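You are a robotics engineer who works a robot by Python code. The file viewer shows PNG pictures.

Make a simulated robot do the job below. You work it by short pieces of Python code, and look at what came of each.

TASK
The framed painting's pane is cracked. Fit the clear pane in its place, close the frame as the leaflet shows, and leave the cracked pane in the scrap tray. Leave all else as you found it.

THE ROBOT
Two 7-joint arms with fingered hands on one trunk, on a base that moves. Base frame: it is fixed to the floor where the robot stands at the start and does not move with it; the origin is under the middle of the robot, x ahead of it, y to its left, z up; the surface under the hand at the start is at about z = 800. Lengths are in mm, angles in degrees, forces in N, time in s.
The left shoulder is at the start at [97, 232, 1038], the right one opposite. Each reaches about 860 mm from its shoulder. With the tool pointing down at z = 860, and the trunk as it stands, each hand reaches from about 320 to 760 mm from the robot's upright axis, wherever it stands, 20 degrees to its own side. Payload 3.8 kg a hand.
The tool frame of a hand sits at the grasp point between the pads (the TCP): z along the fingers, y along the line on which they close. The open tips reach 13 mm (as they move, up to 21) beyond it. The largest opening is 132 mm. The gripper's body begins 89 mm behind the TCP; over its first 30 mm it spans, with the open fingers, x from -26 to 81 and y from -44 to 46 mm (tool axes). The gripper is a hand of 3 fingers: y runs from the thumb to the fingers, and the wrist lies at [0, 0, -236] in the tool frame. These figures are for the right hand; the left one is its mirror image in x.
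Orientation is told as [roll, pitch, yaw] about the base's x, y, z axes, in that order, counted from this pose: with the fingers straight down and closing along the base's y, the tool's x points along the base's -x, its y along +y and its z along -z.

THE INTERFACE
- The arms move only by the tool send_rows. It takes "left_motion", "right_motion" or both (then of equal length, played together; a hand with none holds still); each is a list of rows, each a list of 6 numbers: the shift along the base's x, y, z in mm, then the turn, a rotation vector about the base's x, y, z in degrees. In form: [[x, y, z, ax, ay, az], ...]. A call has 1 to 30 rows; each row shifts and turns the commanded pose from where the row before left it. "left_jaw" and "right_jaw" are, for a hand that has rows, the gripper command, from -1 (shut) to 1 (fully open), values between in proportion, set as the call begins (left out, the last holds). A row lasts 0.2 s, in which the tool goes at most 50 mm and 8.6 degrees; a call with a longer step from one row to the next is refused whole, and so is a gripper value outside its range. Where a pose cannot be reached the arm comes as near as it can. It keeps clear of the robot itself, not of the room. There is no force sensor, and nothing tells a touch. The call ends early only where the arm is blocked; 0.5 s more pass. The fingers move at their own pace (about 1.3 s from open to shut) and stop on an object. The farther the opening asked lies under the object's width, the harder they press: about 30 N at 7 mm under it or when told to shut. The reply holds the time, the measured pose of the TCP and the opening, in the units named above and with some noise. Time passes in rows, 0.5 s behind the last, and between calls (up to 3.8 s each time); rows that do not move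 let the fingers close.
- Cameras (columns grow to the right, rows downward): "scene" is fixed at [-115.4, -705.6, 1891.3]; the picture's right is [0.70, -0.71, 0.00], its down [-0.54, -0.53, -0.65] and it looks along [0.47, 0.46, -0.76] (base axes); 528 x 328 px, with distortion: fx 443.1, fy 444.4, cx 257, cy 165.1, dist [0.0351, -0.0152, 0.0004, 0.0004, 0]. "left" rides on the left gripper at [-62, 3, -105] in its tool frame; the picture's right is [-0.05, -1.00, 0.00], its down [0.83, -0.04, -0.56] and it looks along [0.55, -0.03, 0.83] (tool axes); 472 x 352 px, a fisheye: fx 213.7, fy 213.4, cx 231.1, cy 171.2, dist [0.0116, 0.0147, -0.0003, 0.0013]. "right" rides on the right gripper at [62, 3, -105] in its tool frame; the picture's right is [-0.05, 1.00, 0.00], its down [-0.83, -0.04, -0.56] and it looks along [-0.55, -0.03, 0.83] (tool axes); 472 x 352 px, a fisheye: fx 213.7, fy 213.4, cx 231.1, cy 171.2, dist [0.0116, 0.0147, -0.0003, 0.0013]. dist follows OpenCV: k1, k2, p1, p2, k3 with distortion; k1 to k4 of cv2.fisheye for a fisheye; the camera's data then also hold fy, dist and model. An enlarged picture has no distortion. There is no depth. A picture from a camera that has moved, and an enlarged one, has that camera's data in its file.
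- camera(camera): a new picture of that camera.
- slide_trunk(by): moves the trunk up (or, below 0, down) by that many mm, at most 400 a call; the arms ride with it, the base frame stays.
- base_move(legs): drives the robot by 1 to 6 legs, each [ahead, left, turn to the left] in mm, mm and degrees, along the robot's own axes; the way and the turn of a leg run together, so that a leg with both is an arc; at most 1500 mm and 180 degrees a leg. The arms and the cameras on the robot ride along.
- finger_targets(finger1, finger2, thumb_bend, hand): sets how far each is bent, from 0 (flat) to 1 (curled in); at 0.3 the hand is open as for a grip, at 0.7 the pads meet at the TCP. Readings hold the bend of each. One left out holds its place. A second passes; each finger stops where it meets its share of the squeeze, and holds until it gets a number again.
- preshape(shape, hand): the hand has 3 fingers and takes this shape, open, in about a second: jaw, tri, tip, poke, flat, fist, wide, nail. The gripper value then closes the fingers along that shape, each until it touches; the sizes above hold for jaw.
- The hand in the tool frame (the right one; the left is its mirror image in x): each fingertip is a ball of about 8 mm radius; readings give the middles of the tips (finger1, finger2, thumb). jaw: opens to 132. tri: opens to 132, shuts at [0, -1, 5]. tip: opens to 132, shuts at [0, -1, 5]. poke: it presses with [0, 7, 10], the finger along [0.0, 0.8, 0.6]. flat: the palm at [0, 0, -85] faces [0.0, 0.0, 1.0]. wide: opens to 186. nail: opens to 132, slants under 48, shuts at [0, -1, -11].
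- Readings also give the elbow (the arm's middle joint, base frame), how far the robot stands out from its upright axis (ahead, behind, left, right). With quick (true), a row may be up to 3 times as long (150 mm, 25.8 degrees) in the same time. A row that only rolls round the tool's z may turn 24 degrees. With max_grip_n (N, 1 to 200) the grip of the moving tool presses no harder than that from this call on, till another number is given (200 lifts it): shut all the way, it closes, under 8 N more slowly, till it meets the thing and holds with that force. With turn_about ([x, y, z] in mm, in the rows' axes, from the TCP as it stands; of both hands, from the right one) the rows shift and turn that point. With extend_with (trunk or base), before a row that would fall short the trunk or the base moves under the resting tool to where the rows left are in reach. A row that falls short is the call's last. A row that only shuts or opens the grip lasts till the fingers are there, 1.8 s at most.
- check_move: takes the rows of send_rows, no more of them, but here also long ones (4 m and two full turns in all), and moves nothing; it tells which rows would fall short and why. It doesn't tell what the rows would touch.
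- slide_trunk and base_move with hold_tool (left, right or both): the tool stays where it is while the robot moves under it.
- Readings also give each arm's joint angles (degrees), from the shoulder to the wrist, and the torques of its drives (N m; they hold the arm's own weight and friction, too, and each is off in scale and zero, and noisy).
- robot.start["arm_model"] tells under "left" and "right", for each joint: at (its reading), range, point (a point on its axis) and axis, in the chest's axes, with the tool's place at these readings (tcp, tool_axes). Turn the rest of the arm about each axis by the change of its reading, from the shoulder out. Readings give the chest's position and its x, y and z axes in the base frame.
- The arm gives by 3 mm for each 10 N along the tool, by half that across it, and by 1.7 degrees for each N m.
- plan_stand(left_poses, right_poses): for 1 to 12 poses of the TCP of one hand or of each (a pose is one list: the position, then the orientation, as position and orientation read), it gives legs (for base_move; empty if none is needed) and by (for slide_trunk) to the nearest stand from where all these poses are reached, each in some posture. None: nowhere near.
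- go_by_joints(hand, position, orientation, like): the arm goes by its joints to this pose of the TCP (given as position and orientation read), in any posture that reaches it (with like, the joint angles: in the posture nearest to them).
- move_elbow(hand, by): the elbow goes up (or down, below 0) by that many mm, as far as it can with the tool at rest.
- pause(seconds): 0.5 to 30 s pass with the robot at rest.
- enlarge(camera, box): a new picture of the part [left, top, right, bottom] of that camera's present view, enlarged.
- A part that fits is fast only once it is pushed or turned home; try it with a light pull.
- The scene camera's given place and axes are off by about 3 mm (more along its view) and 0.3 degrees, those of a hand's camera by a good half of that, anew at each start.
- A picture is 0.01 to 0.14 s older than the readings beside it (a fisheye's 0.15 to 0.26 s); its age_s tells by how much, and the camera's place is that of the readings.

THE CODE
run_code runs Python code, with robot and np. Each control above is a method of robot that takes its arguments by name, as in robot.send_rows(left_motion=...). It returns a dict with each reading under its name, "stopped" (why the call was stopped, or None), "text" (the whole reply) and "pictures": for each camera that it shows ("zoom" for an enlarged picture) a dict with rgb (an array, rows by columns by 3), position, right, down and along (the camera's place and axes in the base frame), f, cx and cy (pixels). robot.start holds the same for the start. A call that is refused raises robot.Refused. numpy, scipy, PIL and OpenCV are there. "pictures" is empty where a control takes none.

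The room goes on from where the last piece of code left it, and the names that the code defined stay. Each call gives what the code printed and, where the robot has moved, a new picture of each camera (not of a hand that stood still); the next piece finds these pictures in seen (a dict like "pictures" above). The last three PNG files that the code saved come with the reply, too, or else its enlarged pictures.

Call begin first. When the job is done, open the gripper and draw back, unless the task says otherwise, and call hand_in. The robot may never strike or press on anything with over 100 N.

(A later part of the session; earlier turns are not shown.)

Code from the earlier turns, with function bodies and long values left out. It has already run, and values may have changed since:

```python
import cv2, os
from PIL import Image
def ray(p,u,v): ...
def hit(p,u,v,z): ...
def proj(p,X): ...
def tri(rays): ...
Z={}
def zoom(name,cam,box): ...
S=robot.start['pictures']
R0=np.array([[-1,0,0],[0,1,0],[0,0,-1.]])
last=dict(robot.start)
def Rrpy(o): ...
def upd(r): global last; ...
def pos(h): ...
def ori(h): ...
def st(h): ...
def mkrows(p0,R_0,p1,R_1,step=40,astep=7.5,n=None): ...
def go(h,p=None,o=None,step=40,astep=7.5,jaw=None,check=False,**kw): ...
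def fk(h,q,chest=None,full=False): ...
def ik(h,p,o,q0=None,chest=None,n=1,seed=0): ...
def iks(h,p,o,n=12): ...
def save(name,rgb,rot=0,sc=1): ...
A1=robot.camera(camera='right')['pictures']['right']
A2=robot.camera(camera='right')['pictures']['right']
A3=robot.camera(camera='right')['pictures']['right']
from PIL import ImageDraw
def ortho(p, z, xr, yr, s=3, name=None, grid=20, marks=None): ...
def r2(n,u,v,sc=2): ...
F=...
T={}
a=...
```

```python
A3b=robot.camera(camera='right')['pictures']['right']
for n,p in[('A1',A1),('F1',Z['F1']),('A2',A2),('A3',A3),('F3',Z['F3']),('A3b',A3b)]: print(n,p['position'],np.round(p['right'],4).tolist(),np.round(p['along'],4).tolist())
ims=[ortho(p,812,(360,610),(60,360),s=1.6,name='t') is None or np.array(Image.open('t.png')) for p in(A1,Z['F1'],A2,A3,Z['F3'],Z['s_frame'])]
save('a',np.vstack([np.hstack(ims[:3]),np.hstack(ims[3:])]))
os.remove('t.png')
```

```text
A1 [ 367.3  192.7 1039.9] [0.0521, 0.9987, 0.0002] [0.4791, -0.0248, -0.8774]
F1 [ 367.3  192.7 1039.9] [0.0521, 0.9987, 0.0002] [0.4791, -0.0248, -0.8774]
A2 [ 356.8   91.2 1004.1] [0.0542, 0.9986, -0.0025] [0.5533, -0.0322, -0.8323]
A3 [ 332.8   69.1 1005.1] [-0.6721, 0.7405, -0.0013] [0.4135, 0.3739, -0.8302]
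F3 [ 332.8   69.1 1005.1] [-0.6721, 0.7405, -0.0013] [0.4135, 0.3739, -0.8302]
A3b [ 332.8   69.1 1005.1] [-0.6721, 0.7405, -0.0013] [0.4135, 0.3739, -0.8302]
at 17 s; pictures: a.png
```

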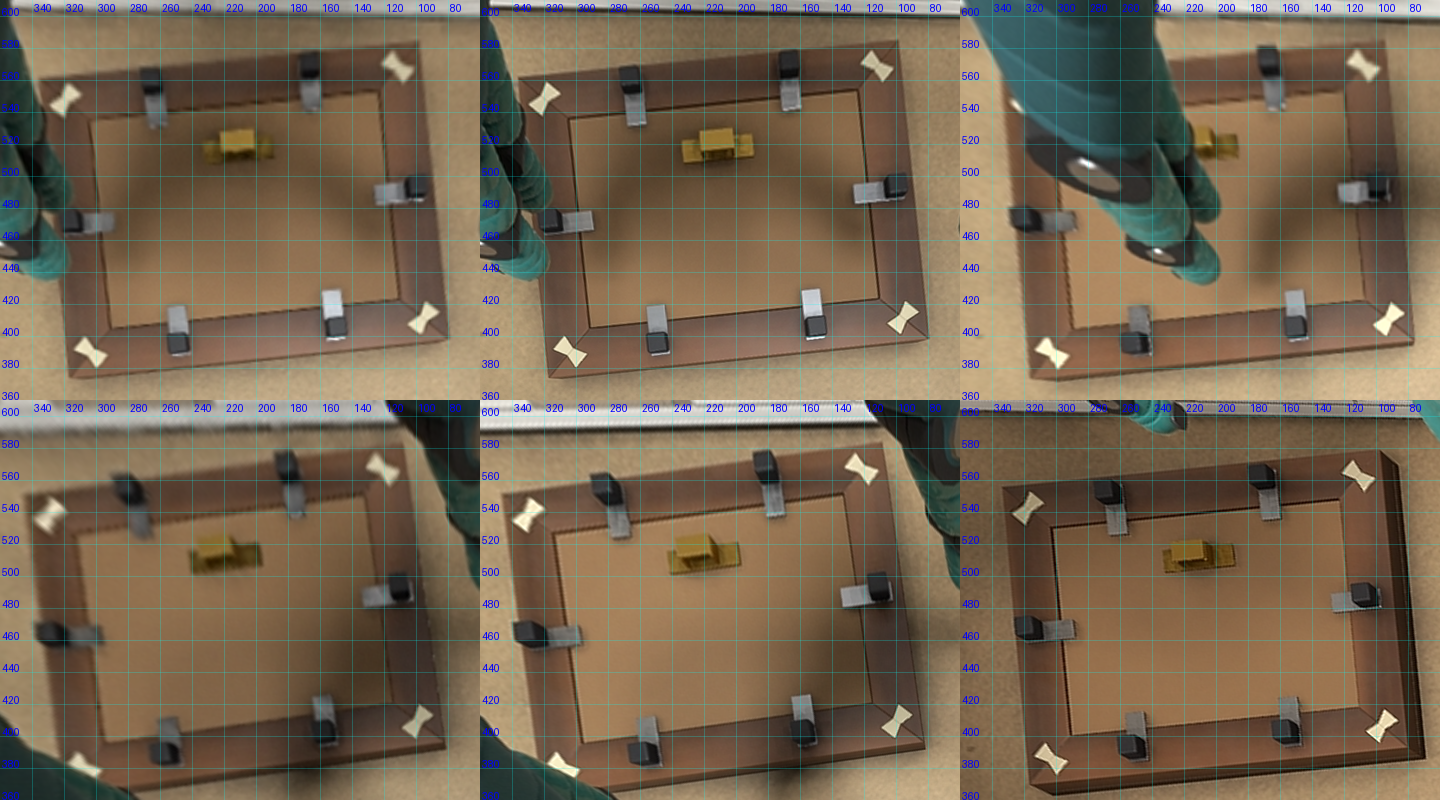

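```python
def look(cam='right',wait=0.6):
    if wait: upd(robot.pause(seconds=wait))
    return robot.camera(camera=cam)['pictures'][cam]
A3=look(); zoom('F3','right',[100,30,370,270]); st('right')
go('right',[420,190,930],[0,5,0]); A1=look(); zoom('F1','right',[100,30,370,270])
go('right',[420,60,930],[0,5,20]); A2=look(); zoom('F2','right',[130,30,400,270])
def orth(p,z,xr,yr,s,**k):
    ortho(p,z,xr,yr,s=s,name='t',**k); im=np.array(Image.open('t.png')); os.remove('t.png'); return im
ims=[orth(p,812,(360,610),(60,360),2.2) for p in(Z['F1'],Z['F2'],Z['F3'],Z['s_frame'])]
save('a',np.vstack([np.hstack(ims[:2]),np.hstack(ims[2:])]))
```

```text
right [380.3 110.6 900.6] [ 0.1 -0.1 45. ] w 131.9 J [97.9, 15.9, -76.3, 88.2, 85.5, -86.6, -43.1] elb [357.8, -187.8, 1156.1]
at 22 s; pictures: scene, right, a.png
```

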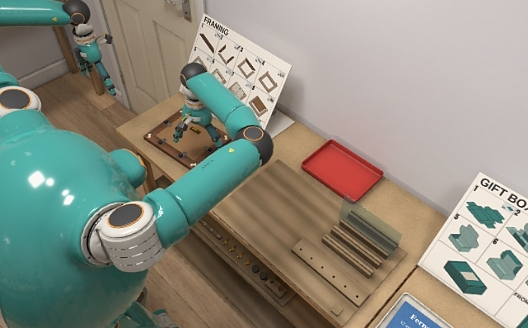

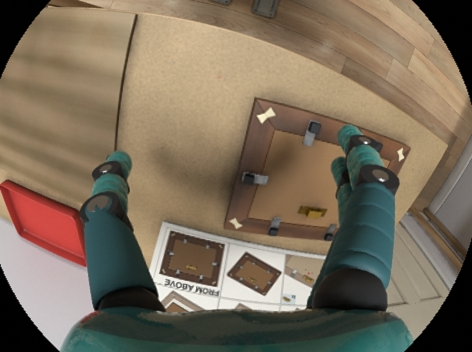

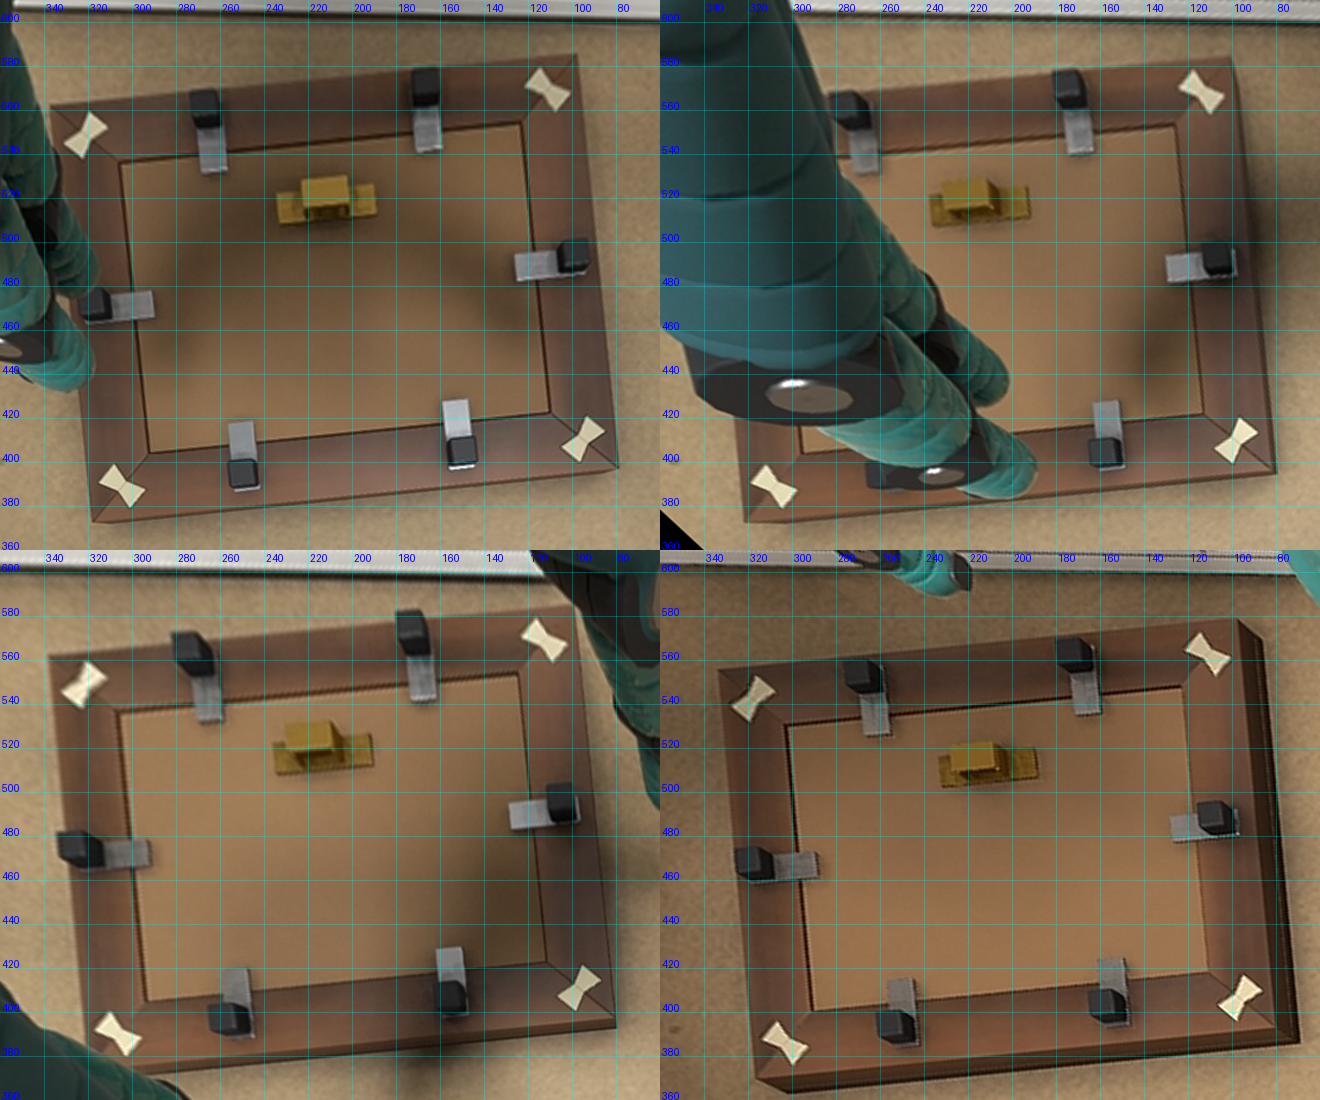

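```python
def zoomat(name,cam,X,half,P=None,sc=2,out=None,rot=0):
    P=P or robot.camera(camera=cam)['pictures'][cam]
    u,v=proj(P,X)[0]; H,W=P['rgb'].shape[:2]
    hx=half; hy=half if cam!='scene' else half*328/528
    u=min(max(u,hx),W-hx); v=min(max(v,hy),H-hy)
    a=zoom(name,cam,[u-hx,v-hy,u+hx,v+hy])
    if out: save(out,a['rgb'],rot,sc)
    return a
go('right',[450,120,870],[0,-20,60]); P=look()
zoomat('c1','right',[487,110,815],40,P,out='a',rot=180); zoomat('c2','right',[512,212,815],40,P,out='b',rot=180)
zoomat('c3','scene',[420,-580,800],40,out='c')
```

```text
at 24 s; pictures: scene, right, a.png, b.png, c.png
```

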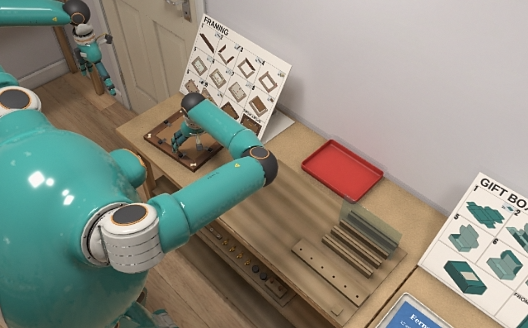

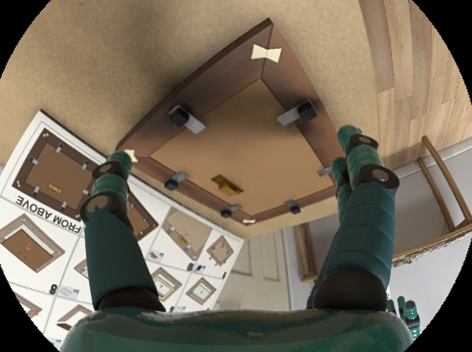

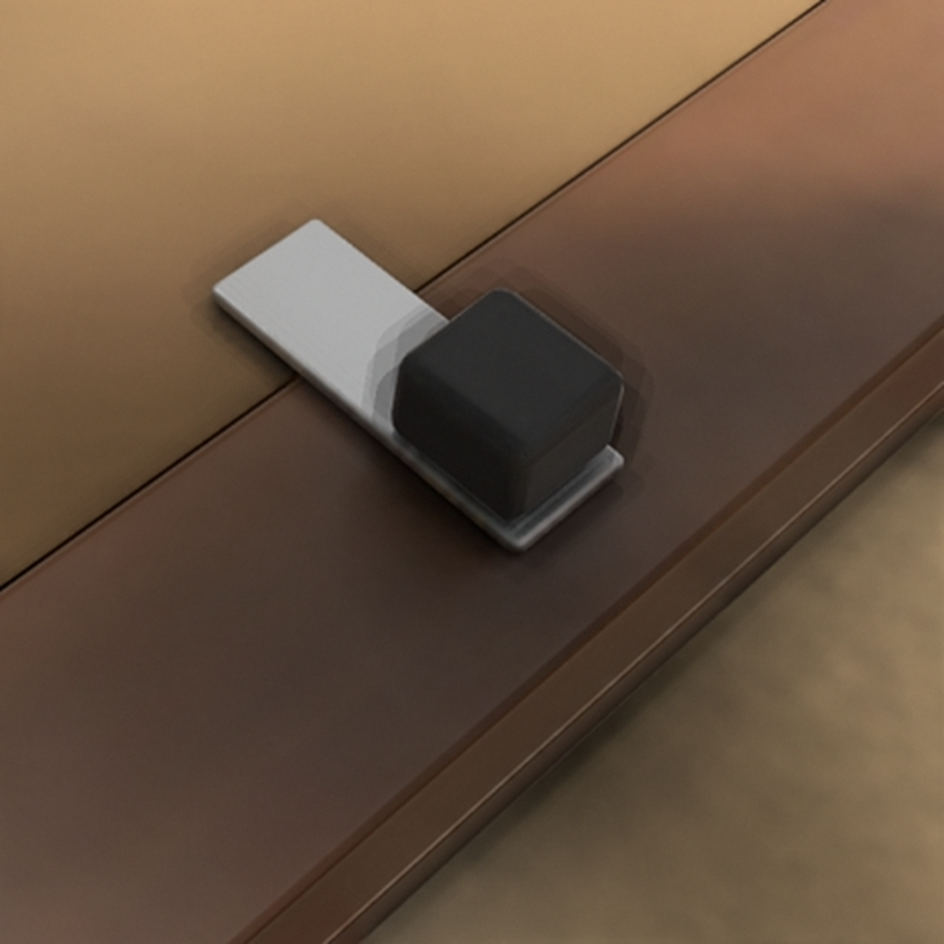

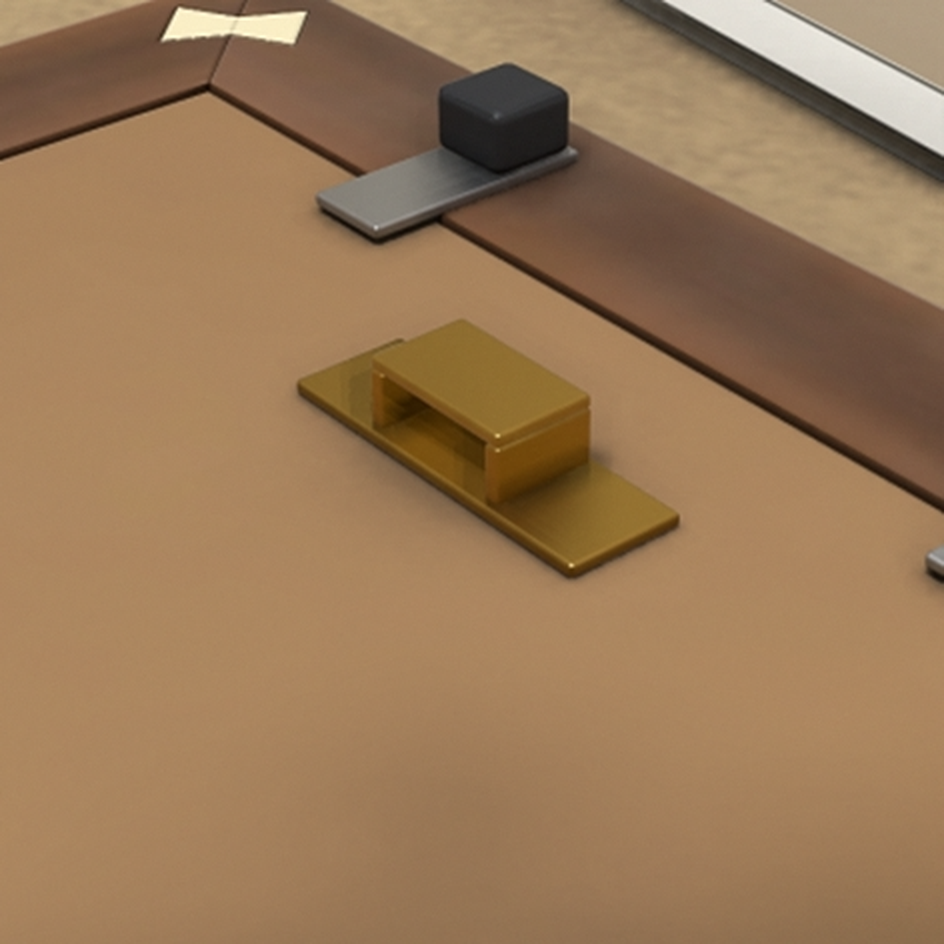

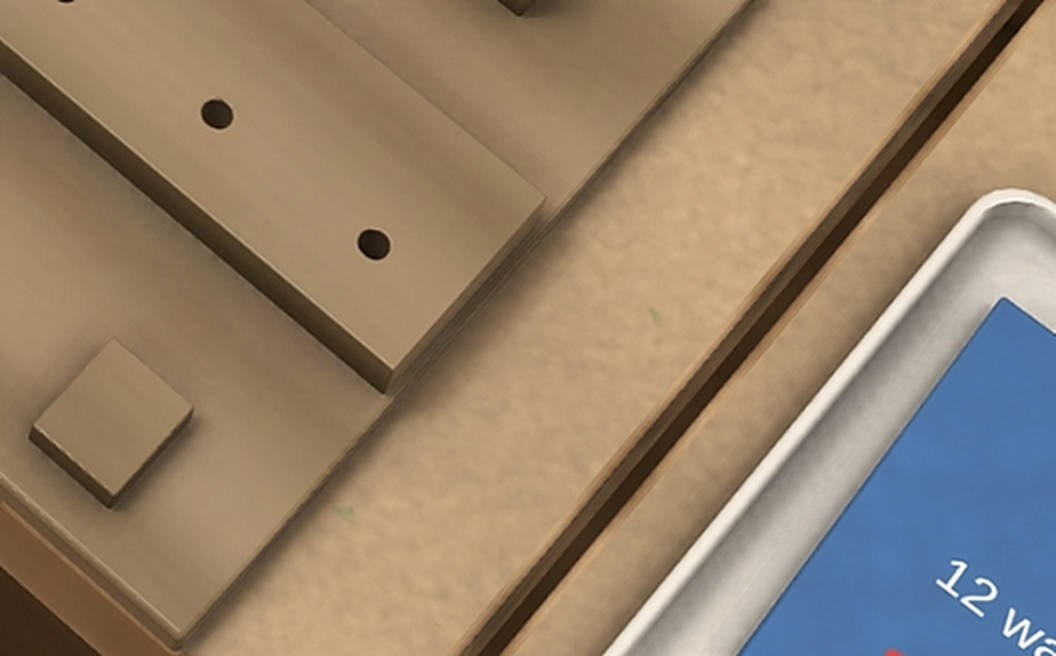

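```python
go('right',[430,60,1000],[0,-5,10]); go('right',[450,-300,1010],[0,0,0]); st('right')
B1=look(); a=zoom('B1','right',[30,40,300,310]); save('a',a['rgb'],0,2)
go('right',[450,-490,1010],[0,0,0]); st('right')
B2=look(); a=zoom('B2','right',[130,50,350,270]); save('b',a['rgb'],0,2)
```

```text
right [ 450.3 -301.4 1012.3] [0.1 0.1 0. ] w 131.9 J [83.4, 78.9, -58.3, 105.9, 98.2, -95.4, -42.9] elb [227.4, -497.9, 1216.1]
right [ 449.5 -489.7 1009.8] [0.1 0.1 0. ] w 131.9 J [74.7, 93.7, -58.2, 88.4, 100.3, -91.7, -75.6] elb [157.0, -536.2, 1231.5]
at 31 s; pictures: scene, right, a.png, b.png
```

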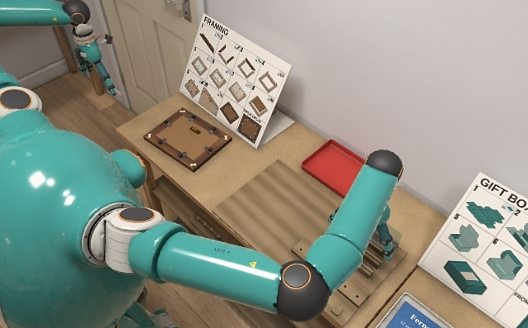

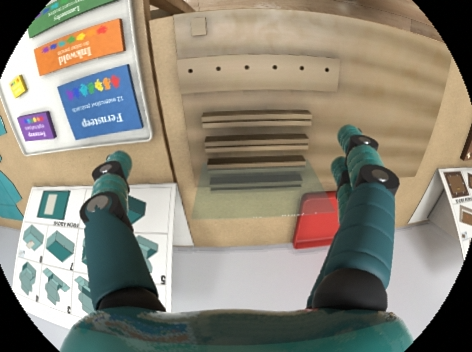

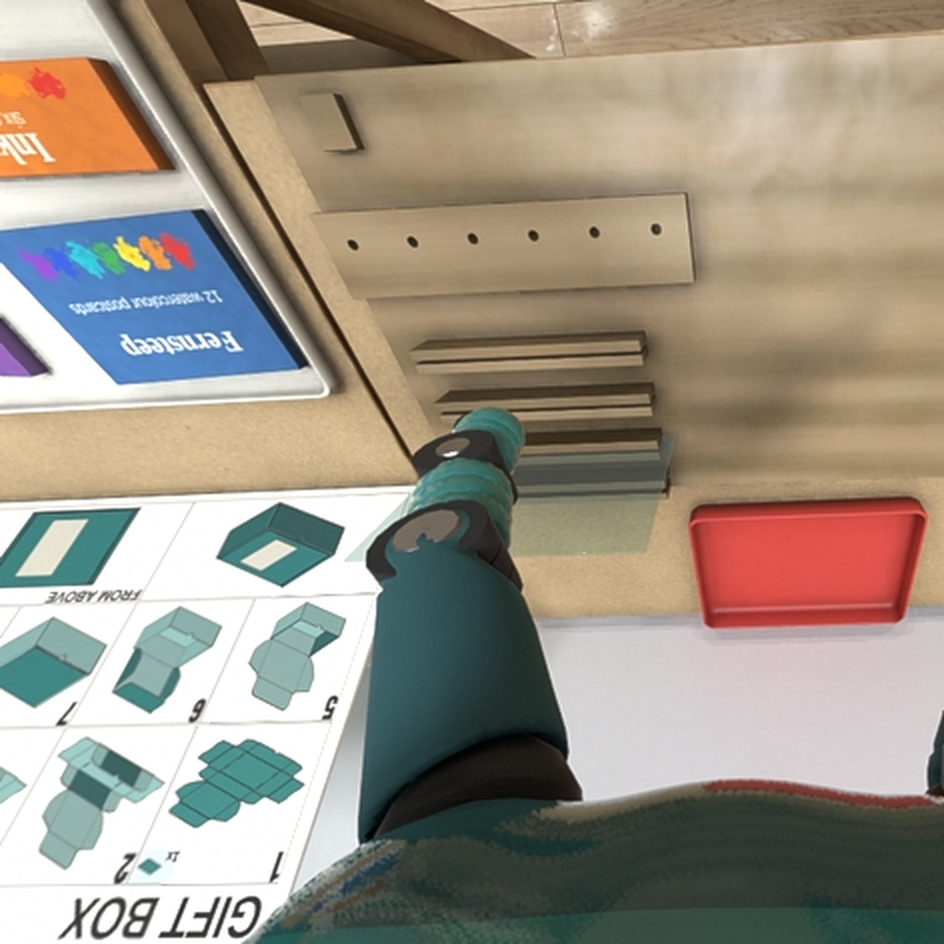

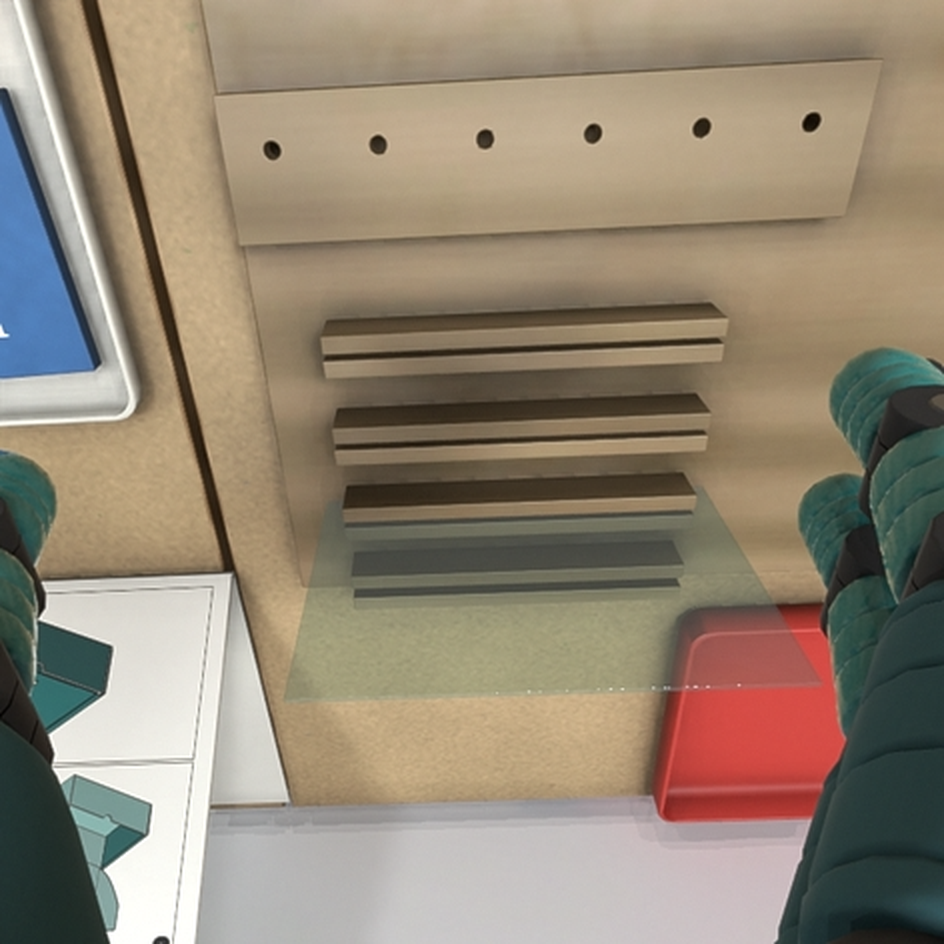

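```python
F={'h1':((352,244),(272,150)),'h2':((412,241),(378,144)),'h3':((472,238),(485,139)),'h4':((533,236),(593,133)),'h5':((594,232),(702,127)),'h6':((656,229),(812,121)),
'stripNL':((688,193),(882,59)),'stripFL':((694,281),(844,216)),'r1NL':((645,340),(728,319)),'r1NR':((410,351),(321,337)),'r2NL':((654,389),(711,411)),'r3NL':((661,437),(696,492)),'paneTL':((646,552),(822,685)),'paneTR':((345,562),(285,701)),'paneBL':((671,432),(702,486))}
for k,(a,b) in F.items():
    X,e=tri([r2('B1',*a),r2('B2',*b)]); T[k]=X; print(k,X,np.round(e,1))
go('right',[520,-300,1000],[0,-10,-70],check=True)
im1=orth(B1,805,(280,860),(-680,0),1.5,grid=40); save('a',im1)
save('b',orth(S['scene'],800,(280,900),(-700,480),1.1,grid=40))
```

```text
h1 [ 417.1  -542.21  822.81] [0.4 0.4]
h2 [ 417.27 -504.73  822.55] [0.3 0.3]
h3 [ 417.56 -467.17  822.84] [0.3 0.3]
h4 [ 417.99 -429.57  822.97] [0.1 0.1]
h5 [ 417.89 -391.96  823.1 ] [0.1 0.1]
h6 [ 418.11 -354.25  823.07] [0.1 0.1]
stripNL [ 400.93 -333.2   819.  ] [0.1 0.1]
stripFL [ 449.57 -334.86  822.33] [0.4 0.4]
r1NL [ 485.22 -372.26  825.56] [0.3 0.3]
r1NR [ 482.73 -532.36  830.7 ] [0.1 0.1]
r2NL [ 523.56 -372.47  824.74] [1.5 1.5]
r3NL [ 563.23 -373.31  826.07] [0.9 0.9]
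paneTL [ 571.01 -365.29  939.48] [0.2 0.2]
paneTR [ 570.22 -542.96  939.19] [0.1 0.1]
paneBL [ 565.6  -367.17  816.05] [1.4 1.4]
every row is in reach
right fingertips at the last pose, as now bent (base frame): [[585.0, -264.0, 992.0], [593.0, -286.0, 996.0], [449.0, -326.0, 995.0]]
at 31 s; pictures: scene, a.png, b.png
```

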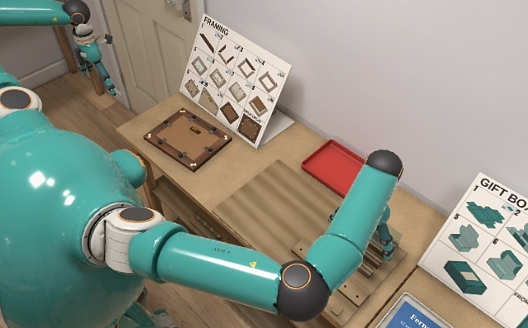

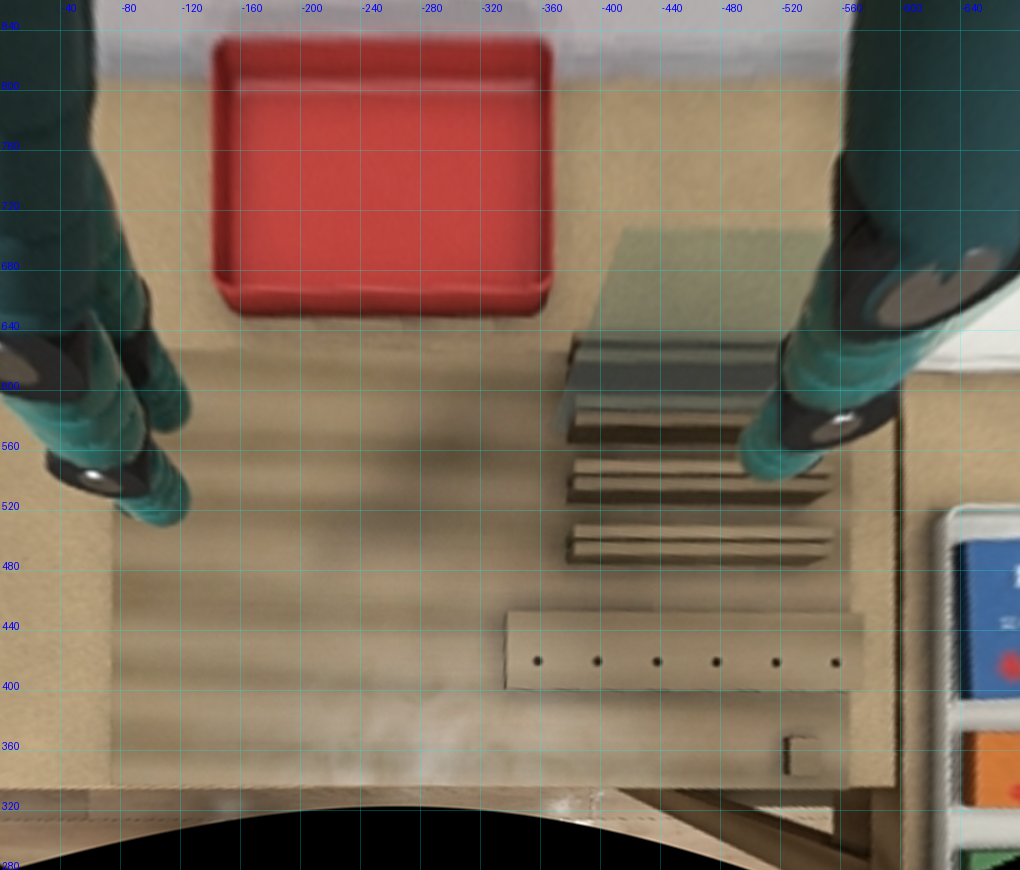

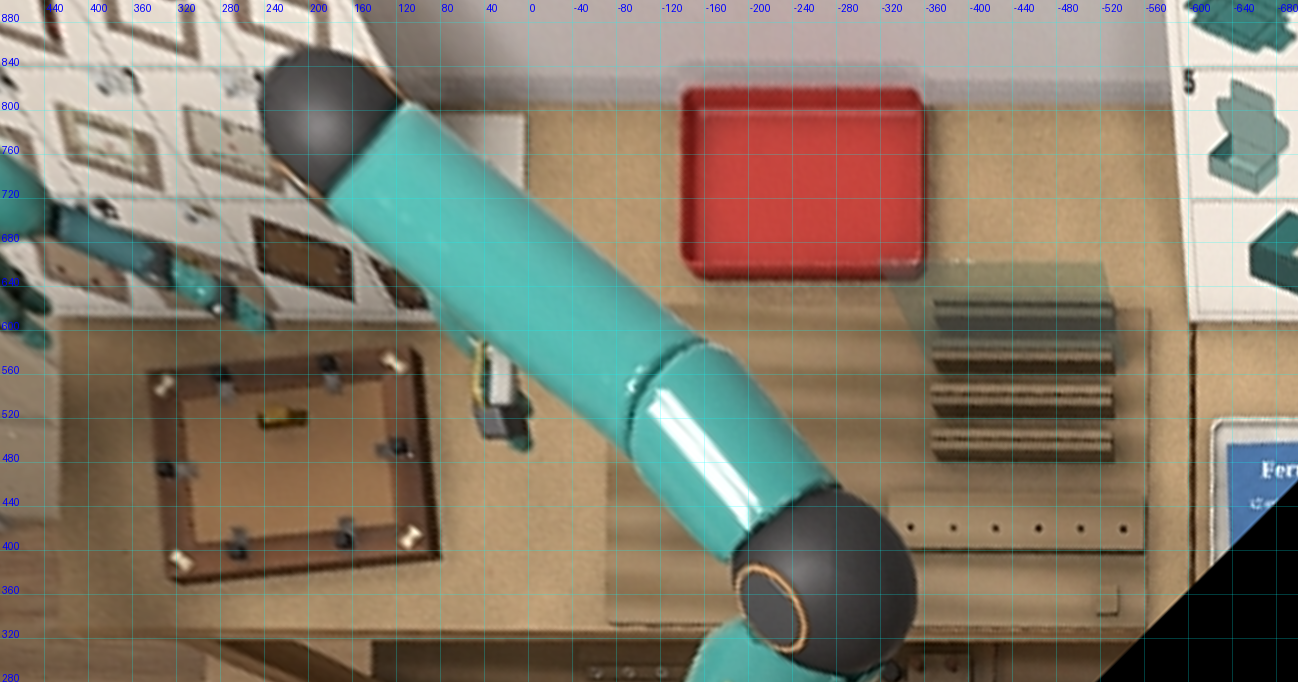

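```python
go('right',[450,-200,1000],[0,0,0])
Z6=[[0]*6]
def jaw(h,v,n=1,**kw):
    return upd(robot.send_rows(**{h+'_motion':Z6*n,h+'_jaw':v},**kw))
def tips(h): print(h,last[h+'_shape'],'w',last[h+'_width'],'bend',last[h+'_bend'],last[h+'_fingertips'])
ims=[]
for sh in('jaw','tri','tip','nail'):
    upd(robot.preshape(shape=sh,hand='right')); tips('right'); row=[]
    for v in(-0.5,-0.82,-1):
        jaw('right',v); upd(robot.pause(seconds=0.5)); tips('right')
        if v!=-0.5:
            row.append(zoom('t','right',[151,95,311,255])['rgb'])
    ims.append(np.vstack(row))
save('a',np.hstack(ims),0,0.8)
```

```text
right jaw w 131.9 bend [0.3, 0.3, 0.3] [[11.7, 73.8, 4.8], [-11.8, 73.8, 4.7], [0.4, -74.7, 4.2]]
right jaw w 33.2 bend [0.61, 0.61, 0.6] [[12.9, 25.0, 4.9], [-12.3, 24.0, 5.1], [-0.2, -26.2, 3.5]]
right jaw w 12.2 bend [0.66, 0.66, 0.66] [[12.0, 13.6, 4.9], [-12.6, 13.4, 4.5], [0.2, -15.0, 3.8]]
right jaw w 0.3 bend [0.73, 0.73, 0.72] [[11.5, -0.7, 3.9], [-12.4, 0.1, 4.6], [0.3, -1.1, 1.1]]
right tri w 122.7 bend [0.32, 0.32, 0.33] [[12.4, 69.6, 6.7], [-12.5, 70.0, 7.3], [-0.3, -68.9, 6.9]]
right tri w 31.4 bend [0.6, 0.6, 0.6] [[12.0, 23.6, 5.1], [-12.0, 24.2, 5.3], [0.1, -25.3, 4.4]]
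right tri w 11.1 bend [0.66, 0.66, 0.67] [[13.1, 14.4, 5.7], [-11.8, 15.4, 6.4], [0.6, -15.0, 4.0]]
right tri w 0.1 bend [0.73, 0.73, 0.74] [[11.9, 1.2, 3.2], [-12.8, 0.7, 3.2], [0.3, -0.3, 0.1]]
right tip w 120.5 bend [0.33, 0.33, 0.34] [[11.8, 68.7, 7.0], [-13.3, 69.0, 6.6], [0.2, -69.5, 5.4]]
right tip w 31.4 bend [0.6, 0.6, 0.61] [[12.3, 24.0, 5.4], [-12.2, 24.9, 4.4], [0.0, -25.2, 3.6]]
right tip w 11.4 bend [0.66, 0.66, 0.66] [[11.3, 14.0, 5.1], [-12.2, 14.3, 4.7], [-0.1, -14.4, 4.2]]
right tip w 0.2 bend [0.74, 0.74, 0.74] [[12.7, 0.6, 2.8], [-12.0, -0.3, 2.3], [0.8, 0.0, 0.1]]
right nail w 132.1 bend [0.35, 0.35, 0.32] [[11.6, 66.5, 8.2], [-11.4, 66.1, 7.9], [-0.2, -69.6, 7.5]]
right nail w 33.8 bend [0.65, 0.65, 0.49] [[12.2, 23.6, -11.2], [-12.0, 24.4, -11.0], [-0.4, -26.0, -11.8]]
right nail w 10.1 bend [0.72, 0.72, 0.56] [[11.7, 14.4, -11.6], [-12.7, 14.4, -11.3], [-0.4, -15.1, -12.1]]
right nail w 0.1 bend [0.78, 0.78, 0.89] [[11.9, 2.0, -12.7], [-11.3, 1.8, -12.8], [0.5, -1.1, -15.4]]
at 63 s; pictures: scene, right, a.png
```

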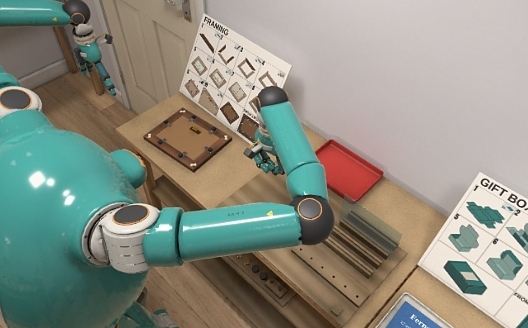

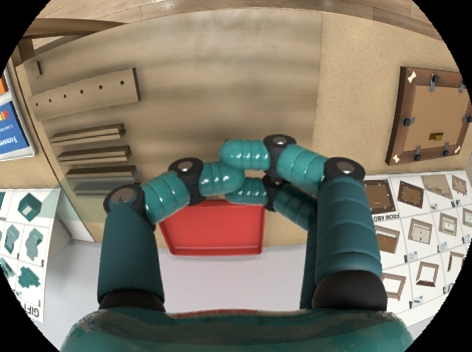

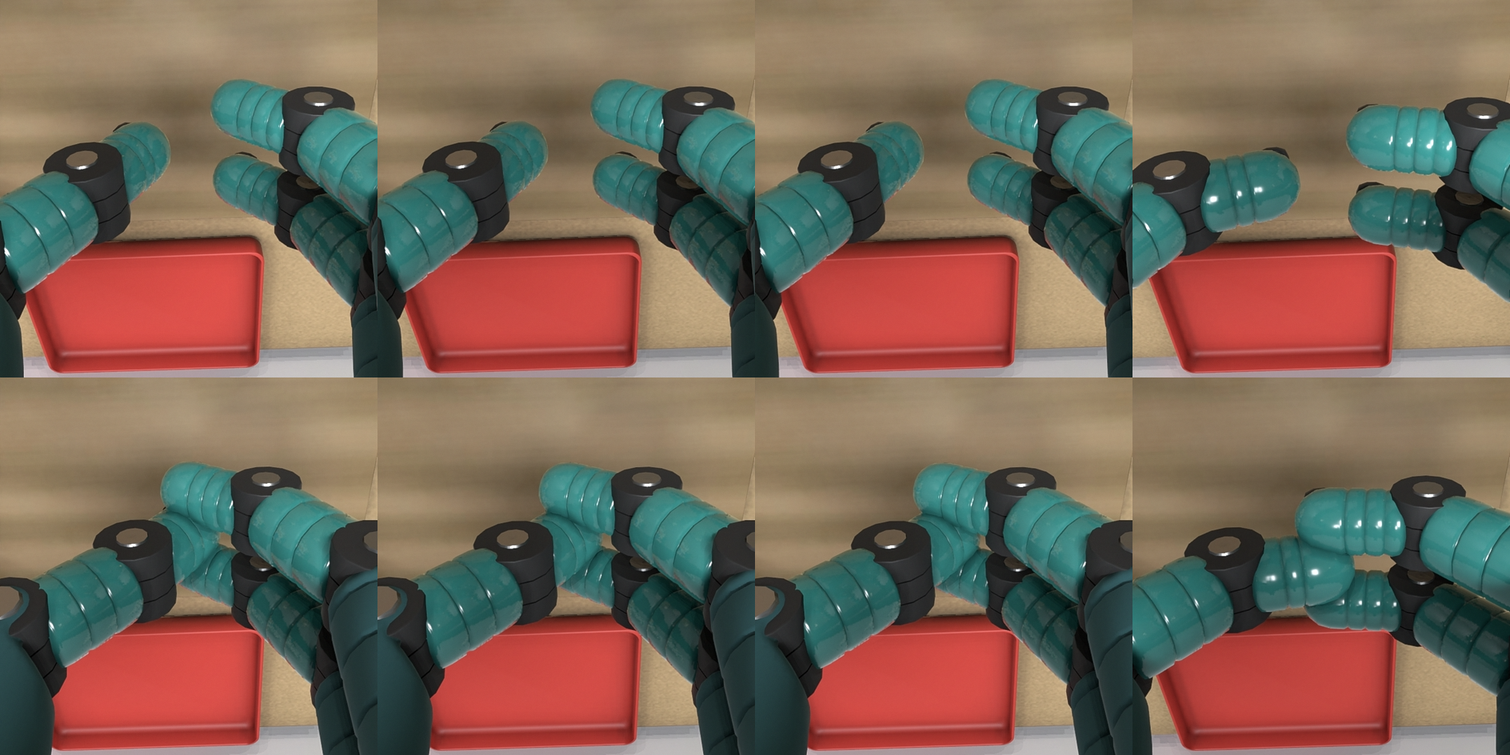

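```python
def Tool(h): return pos(h),Rrpy(ori(h))@R0
def planeview(p,O,U,V,ur,vr,s=4,grid=10):
    us=np.arange(ur[0],ur[1],1/s); vs=np.arange(vr[0],vr[1],1/s); UU,VV=np.meshgrid(us,vs)
    X=np.array(O)+UU[...,None]*np.array(U)+VV[...,None]*np.array(V)
    uv=proj(p,X.reshape(-1,3)).reshape(UU.shape+(2,)).astype(np.float32)
    I=Image.fromarray(cv2.remap(np.asarray(p['rgb']).astype(np.uint8),uv[...,0],uv[...,1],cv2.INTER_CUBIC)); d=ImageDraw.Draw(I,'RGBA')
    if grid:
        for u in range(int(np.ceil(ur[0]/grid))*grid,int(ur[1]),grid): d.line([((u-ur[0])*s,0),((u-ur[0])*s,I.height)],fill=(255,255,0,70)); d.text(((u-ur[0])*s+2,2),str(u),fill=(0,0,255,255))
        for v in range(int(np.ceil(vr[0]/grid))*grid,int(vr[1]),grid): d.line([(0,(v-vr[0])*s),(I.width,(v-vr[0])*s)],fill=(255,255,0,70)); d.text((2,(v-vr[0])*s+2),str(v),fill=(0,0,255,255))
    return np.array(I)
upd(robot.preshape(shape='jaw',hand='right'))
ims=[]
for v in(-0.95,-0.4,0.3):
    jaw('right',v); P=look(); tips('right'); O,Tm=Tool('right')
    ims.append(np.hstack([planeview(P,O,Tm[:,1],Tm[:,2],(-90,10),(-90,30),4),planeview(P,O+12*Tm[:,0],Tm[:,1],Tm[:,2],(-10,90),(-90,30),4)]))
save('a',np.vstack(ims))
```

```text
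right jaw w 2.9 bend [0.69, 0.69, 0.69] [[11.7, 10.0, 5.2], [-12.4, 10.0, 5.0], [0.2, -11.0, 3.9]]
right jaw w 39.3 bend [0.58, 0.58, 0.58] [[12.3, 28.3, 6.2], [-12.4, 28.2, 6.1], [0.1, -28.6, 3.9]]
right jaw w 83.9 bend [0.44, 0.44, 0.45] [[11.6, 50.0, 5.7], [-11.9, 49.6, 6.0], [-0.5, -52.9, 3.6]]
at 75 s; pictures: scene, right, a.png
```

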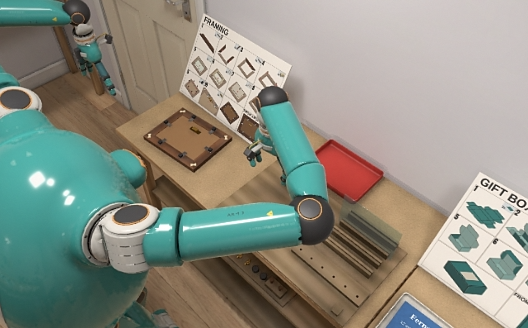

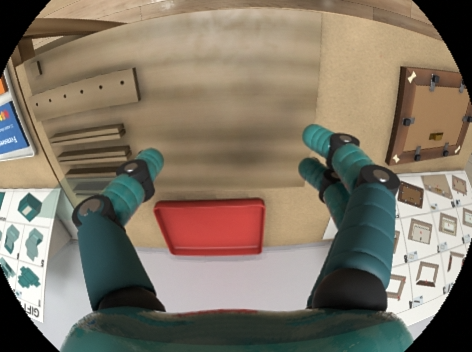

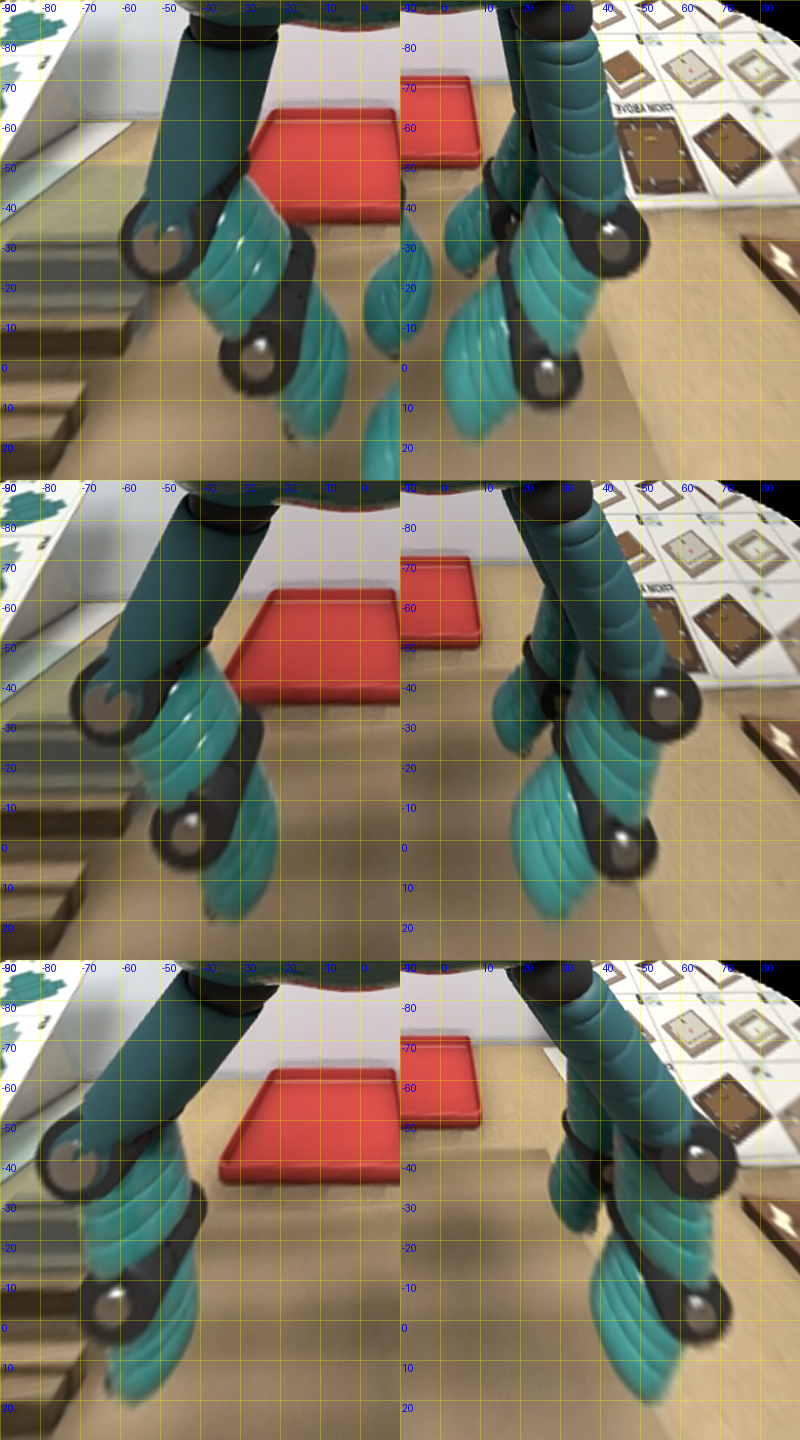

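```python
jaw('right',1)
r=upd(robot.base_move(legs=[[0,150,0]])); print(last['robot x, y, heading'],last['chest position']); st('right'); st('left')
for p,o in [([400,200,900],[0,0,0]),([470,110,900],[0,0,90]),([480,290,900],[0,0,-90]),([470,200,900],[0,0,150]),([450,200,900],[0,0,-140]),([400,200,880],[0,-25,0]),([440,200,930],[0,15,0]),([470,120,880],[25,0,90])]:
    print(p,o,[(round(e,1),round(m),q.round(0)) for e,m,q,el in ik('right',np.array(p,float),o)])
```

```text
[3.0, 150.3, -0.2] [-1.8, 150.8, 1169.3]
right [ 446.8  -51.3 1000. ] [ 0.2 -0.2 -0.2] w 131.6 J [88.1, 65.7, -60.8, 108.3, 95.6, -95.9, -27.5] elb [281.4, -297.2, 1200.8]
left [341.7 601.2 991.6] [ 0.   0.  -0.1] w 132.0 J [88.9, 112.4, -81.2, 117.8, -75.3, 79.1, -65.8] elb [61.9, 696.3, 1276.8]
[400, 200, 900] [0, 0, 0] [(np.float64(0.0), 41, array([107.,  28., -90.,  96.,  96., -74.,  -1.]))]
[470, 110, 900] [0, 0, 90] [(np.float64(0.0), 40, array([ 102.,   39.,  -89.,   92.,   96.,  -75., -107.]))]
[480, 290, 900] [0, 0, -90] [(np.float64(0.0), 29, array([107.,   6., -87.,  54., 100., -79.,  69.]))]
[470, 200, 900] [0, 0, 150] [(np.float64(0.0), 7, array([ 102.,   24.,  -85.,   79.,   94.,  -79., -165.]))]
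[450, 200, 900] [0, 0, -140] [(np.float64(0.0), 44, array([109.,  26., -94.,  84., 102., -71., 128.]))]
[400, 200, 880] [0, -25, 0] [(np.float64(0.0), 32, array([109.,  24., -98., 112.,  65., -75.,  28.]))]
[440, 200, 930] [0, 15, 0] [(np.float64(0.0), 30, array([107.,  23., -88.,  70., 114., -85., -24.]))]
[470, 120, 880] [25, 0, 90] [(np.float64(0.0), 21, array([  96.,   25.,  -84.,   57.,  112.,  -94., -130.]))]
at 78 s; pictures: scene, right, left
```

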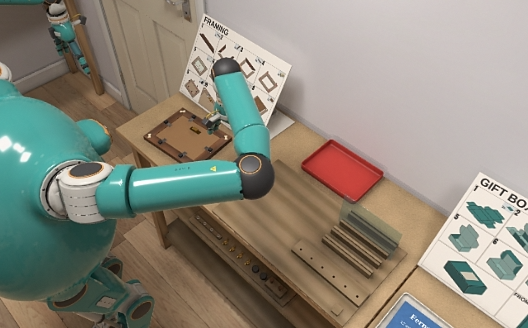

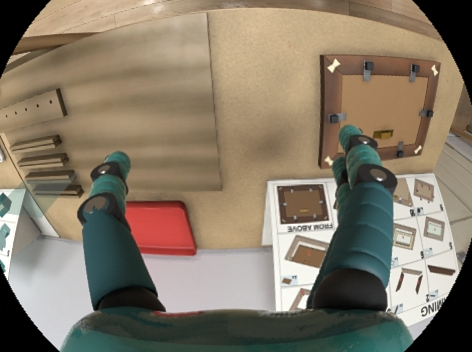

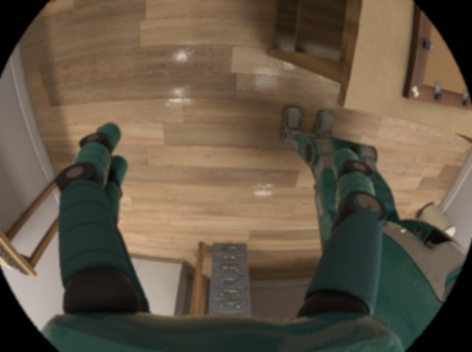

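```python
keys0={'NR':[410,97,812],'NL':[389,305,812],'FR':[569,113,812],'FL':[549,321,812]}
def keycent(p,X,half=18,s=6):
    im=ortho(p,X[2],(X[0]-half,X[0]+half),(X[1]-half,X[1]+half),s=s).astype(float)
    g=im[...,1]; m=(g>0.5*(np.percentile(g,97)+np.median(g)))&(im[...,0]>im[...,2])&(im[...,0]>0.9*g)
    n,lab,stats,cen=cv2.connectedComponentsWithStats(m.astype(np.uint8))
    best=None
    for i in range(1,n):
        x,y,w,h,a=stats[i]
        if x==0 or y==0 or x+w>=m.shape[1] or y+h>=m.shape[0]: continue
        if best is None or a>stats[best][4]: best=i
    if best is None: return None,0
    c=cen[best]; return np.array([X[0]+half-c[1]/s,X[1]+half-c[0]/s,X[2]]),stats[best][4]/s/s
obs=[]
def grab(tag):
    P=look(); O,Tm=Tool('right')
    for k,X in keys0.items():
        u,v=proj(P,X)[0]
        if not(35<u<437 and 35<v<290): continue
        a=zoom('t','right',[u-35,v-35,u+35,v+35])
        c,ar=keycent(a,X)
        print(tag,k,c,round(ar))
        if c is not None: obs.append(dict(tag=tag,k=k,c=c,ar=ar,cam={kk:a[kk] for kk in('position','right','down','along')},O=O,T=Tm))
go('right',[420,150,950],[0,0,0])
for i,(p,o) in enumerate([([400,205,905],[0,0,0]),([420,205,900],[0,-20,0]),([440,200,930],[0,15,0]),([460,150,930],[0,0,60]),([470,130,910],[0,0,95]),([470,170,930],[20,0,95]),([440,200,940],[0,0,20]),([470,270,920],[0,0,-85]),([480,240,920],[0,0,-135])]):
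    go('right',p,o); grab(i)
st('right')
```

```text
0 NR [412.42  94.67 812.  ] 149
0 NL [391.46 303.86 812.  ] 152
0 FR [571.17 110.76 812.  ] 150
0 FL [551.03 320.23 812.  ] 153
1 NR [413.52  93.15 812.  ] 153
1 NL [392.01 303.43 812.  ] 154
1 FR [573.32 109.46 812.  ] 152
1 FL [552.4  320.18 812.  ] 156
2 NR [410.88  95.34 812.  ] 148
2 NL [389.4 304.9 812. ] 152
2 FR [569.77 111.53 812.  ] 150
2 FL [548.93 321.34 812.  ] 153
3 NR [409.75  96.3  812.  ] 150
3 NL [394.11 309.17 812.  ] 33
3 FR [568.37 112.42 812.  ] 149
3 FL [547.34 321.74 812.  ] 151
4 NR [406.25  96.98 812.  ] 152
4 NL [384.81 307.39 812.  ] 152
4 FR [565.78 113.16 812.  ] 151
4 FL [544.3  322.56 812.  ] 151
5 NR [405.92  96.98 812.  ] 149
5 NL [384.2  307.07 812.  ] 151
5 FR [565.04 113.32 812.  ] 151
5 FL [543.62 322.89 812.  ] 151
6 NR [410.22  95.92 812.  ] 150
6 NL [388.61 305.62 812.  ] 152
6 FR [569.32 112.24 812.  ] 150
6 FL [548.39 322.35 812.  ] 153
7 NR [409.71  89.74 812.  ] 149
7 NL [388.37 298.86 812.  ] 148
7 FR [568.59 105.58 812.  ] 151
7 FL [546.99 315.2  812.  ] 151
8 NR [406.32  90.95 812.  ] 148
8 NL [385.6  300.47 812.  ] 148
8 FR [570.61 111.53 812.  ] 39
right [481.  241.7 919.1] [   0.1   -0.1 -135.2] w 131.6 J [99.5, 15.8, -73.4, 67.8, 87.0, -88.6, 117.1] elb [361.1, -30.8, 1162.3]
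at 101 s; pictures: scene, right, 190_zoom.png, 191_zoom.png, 192_zoom.png
```

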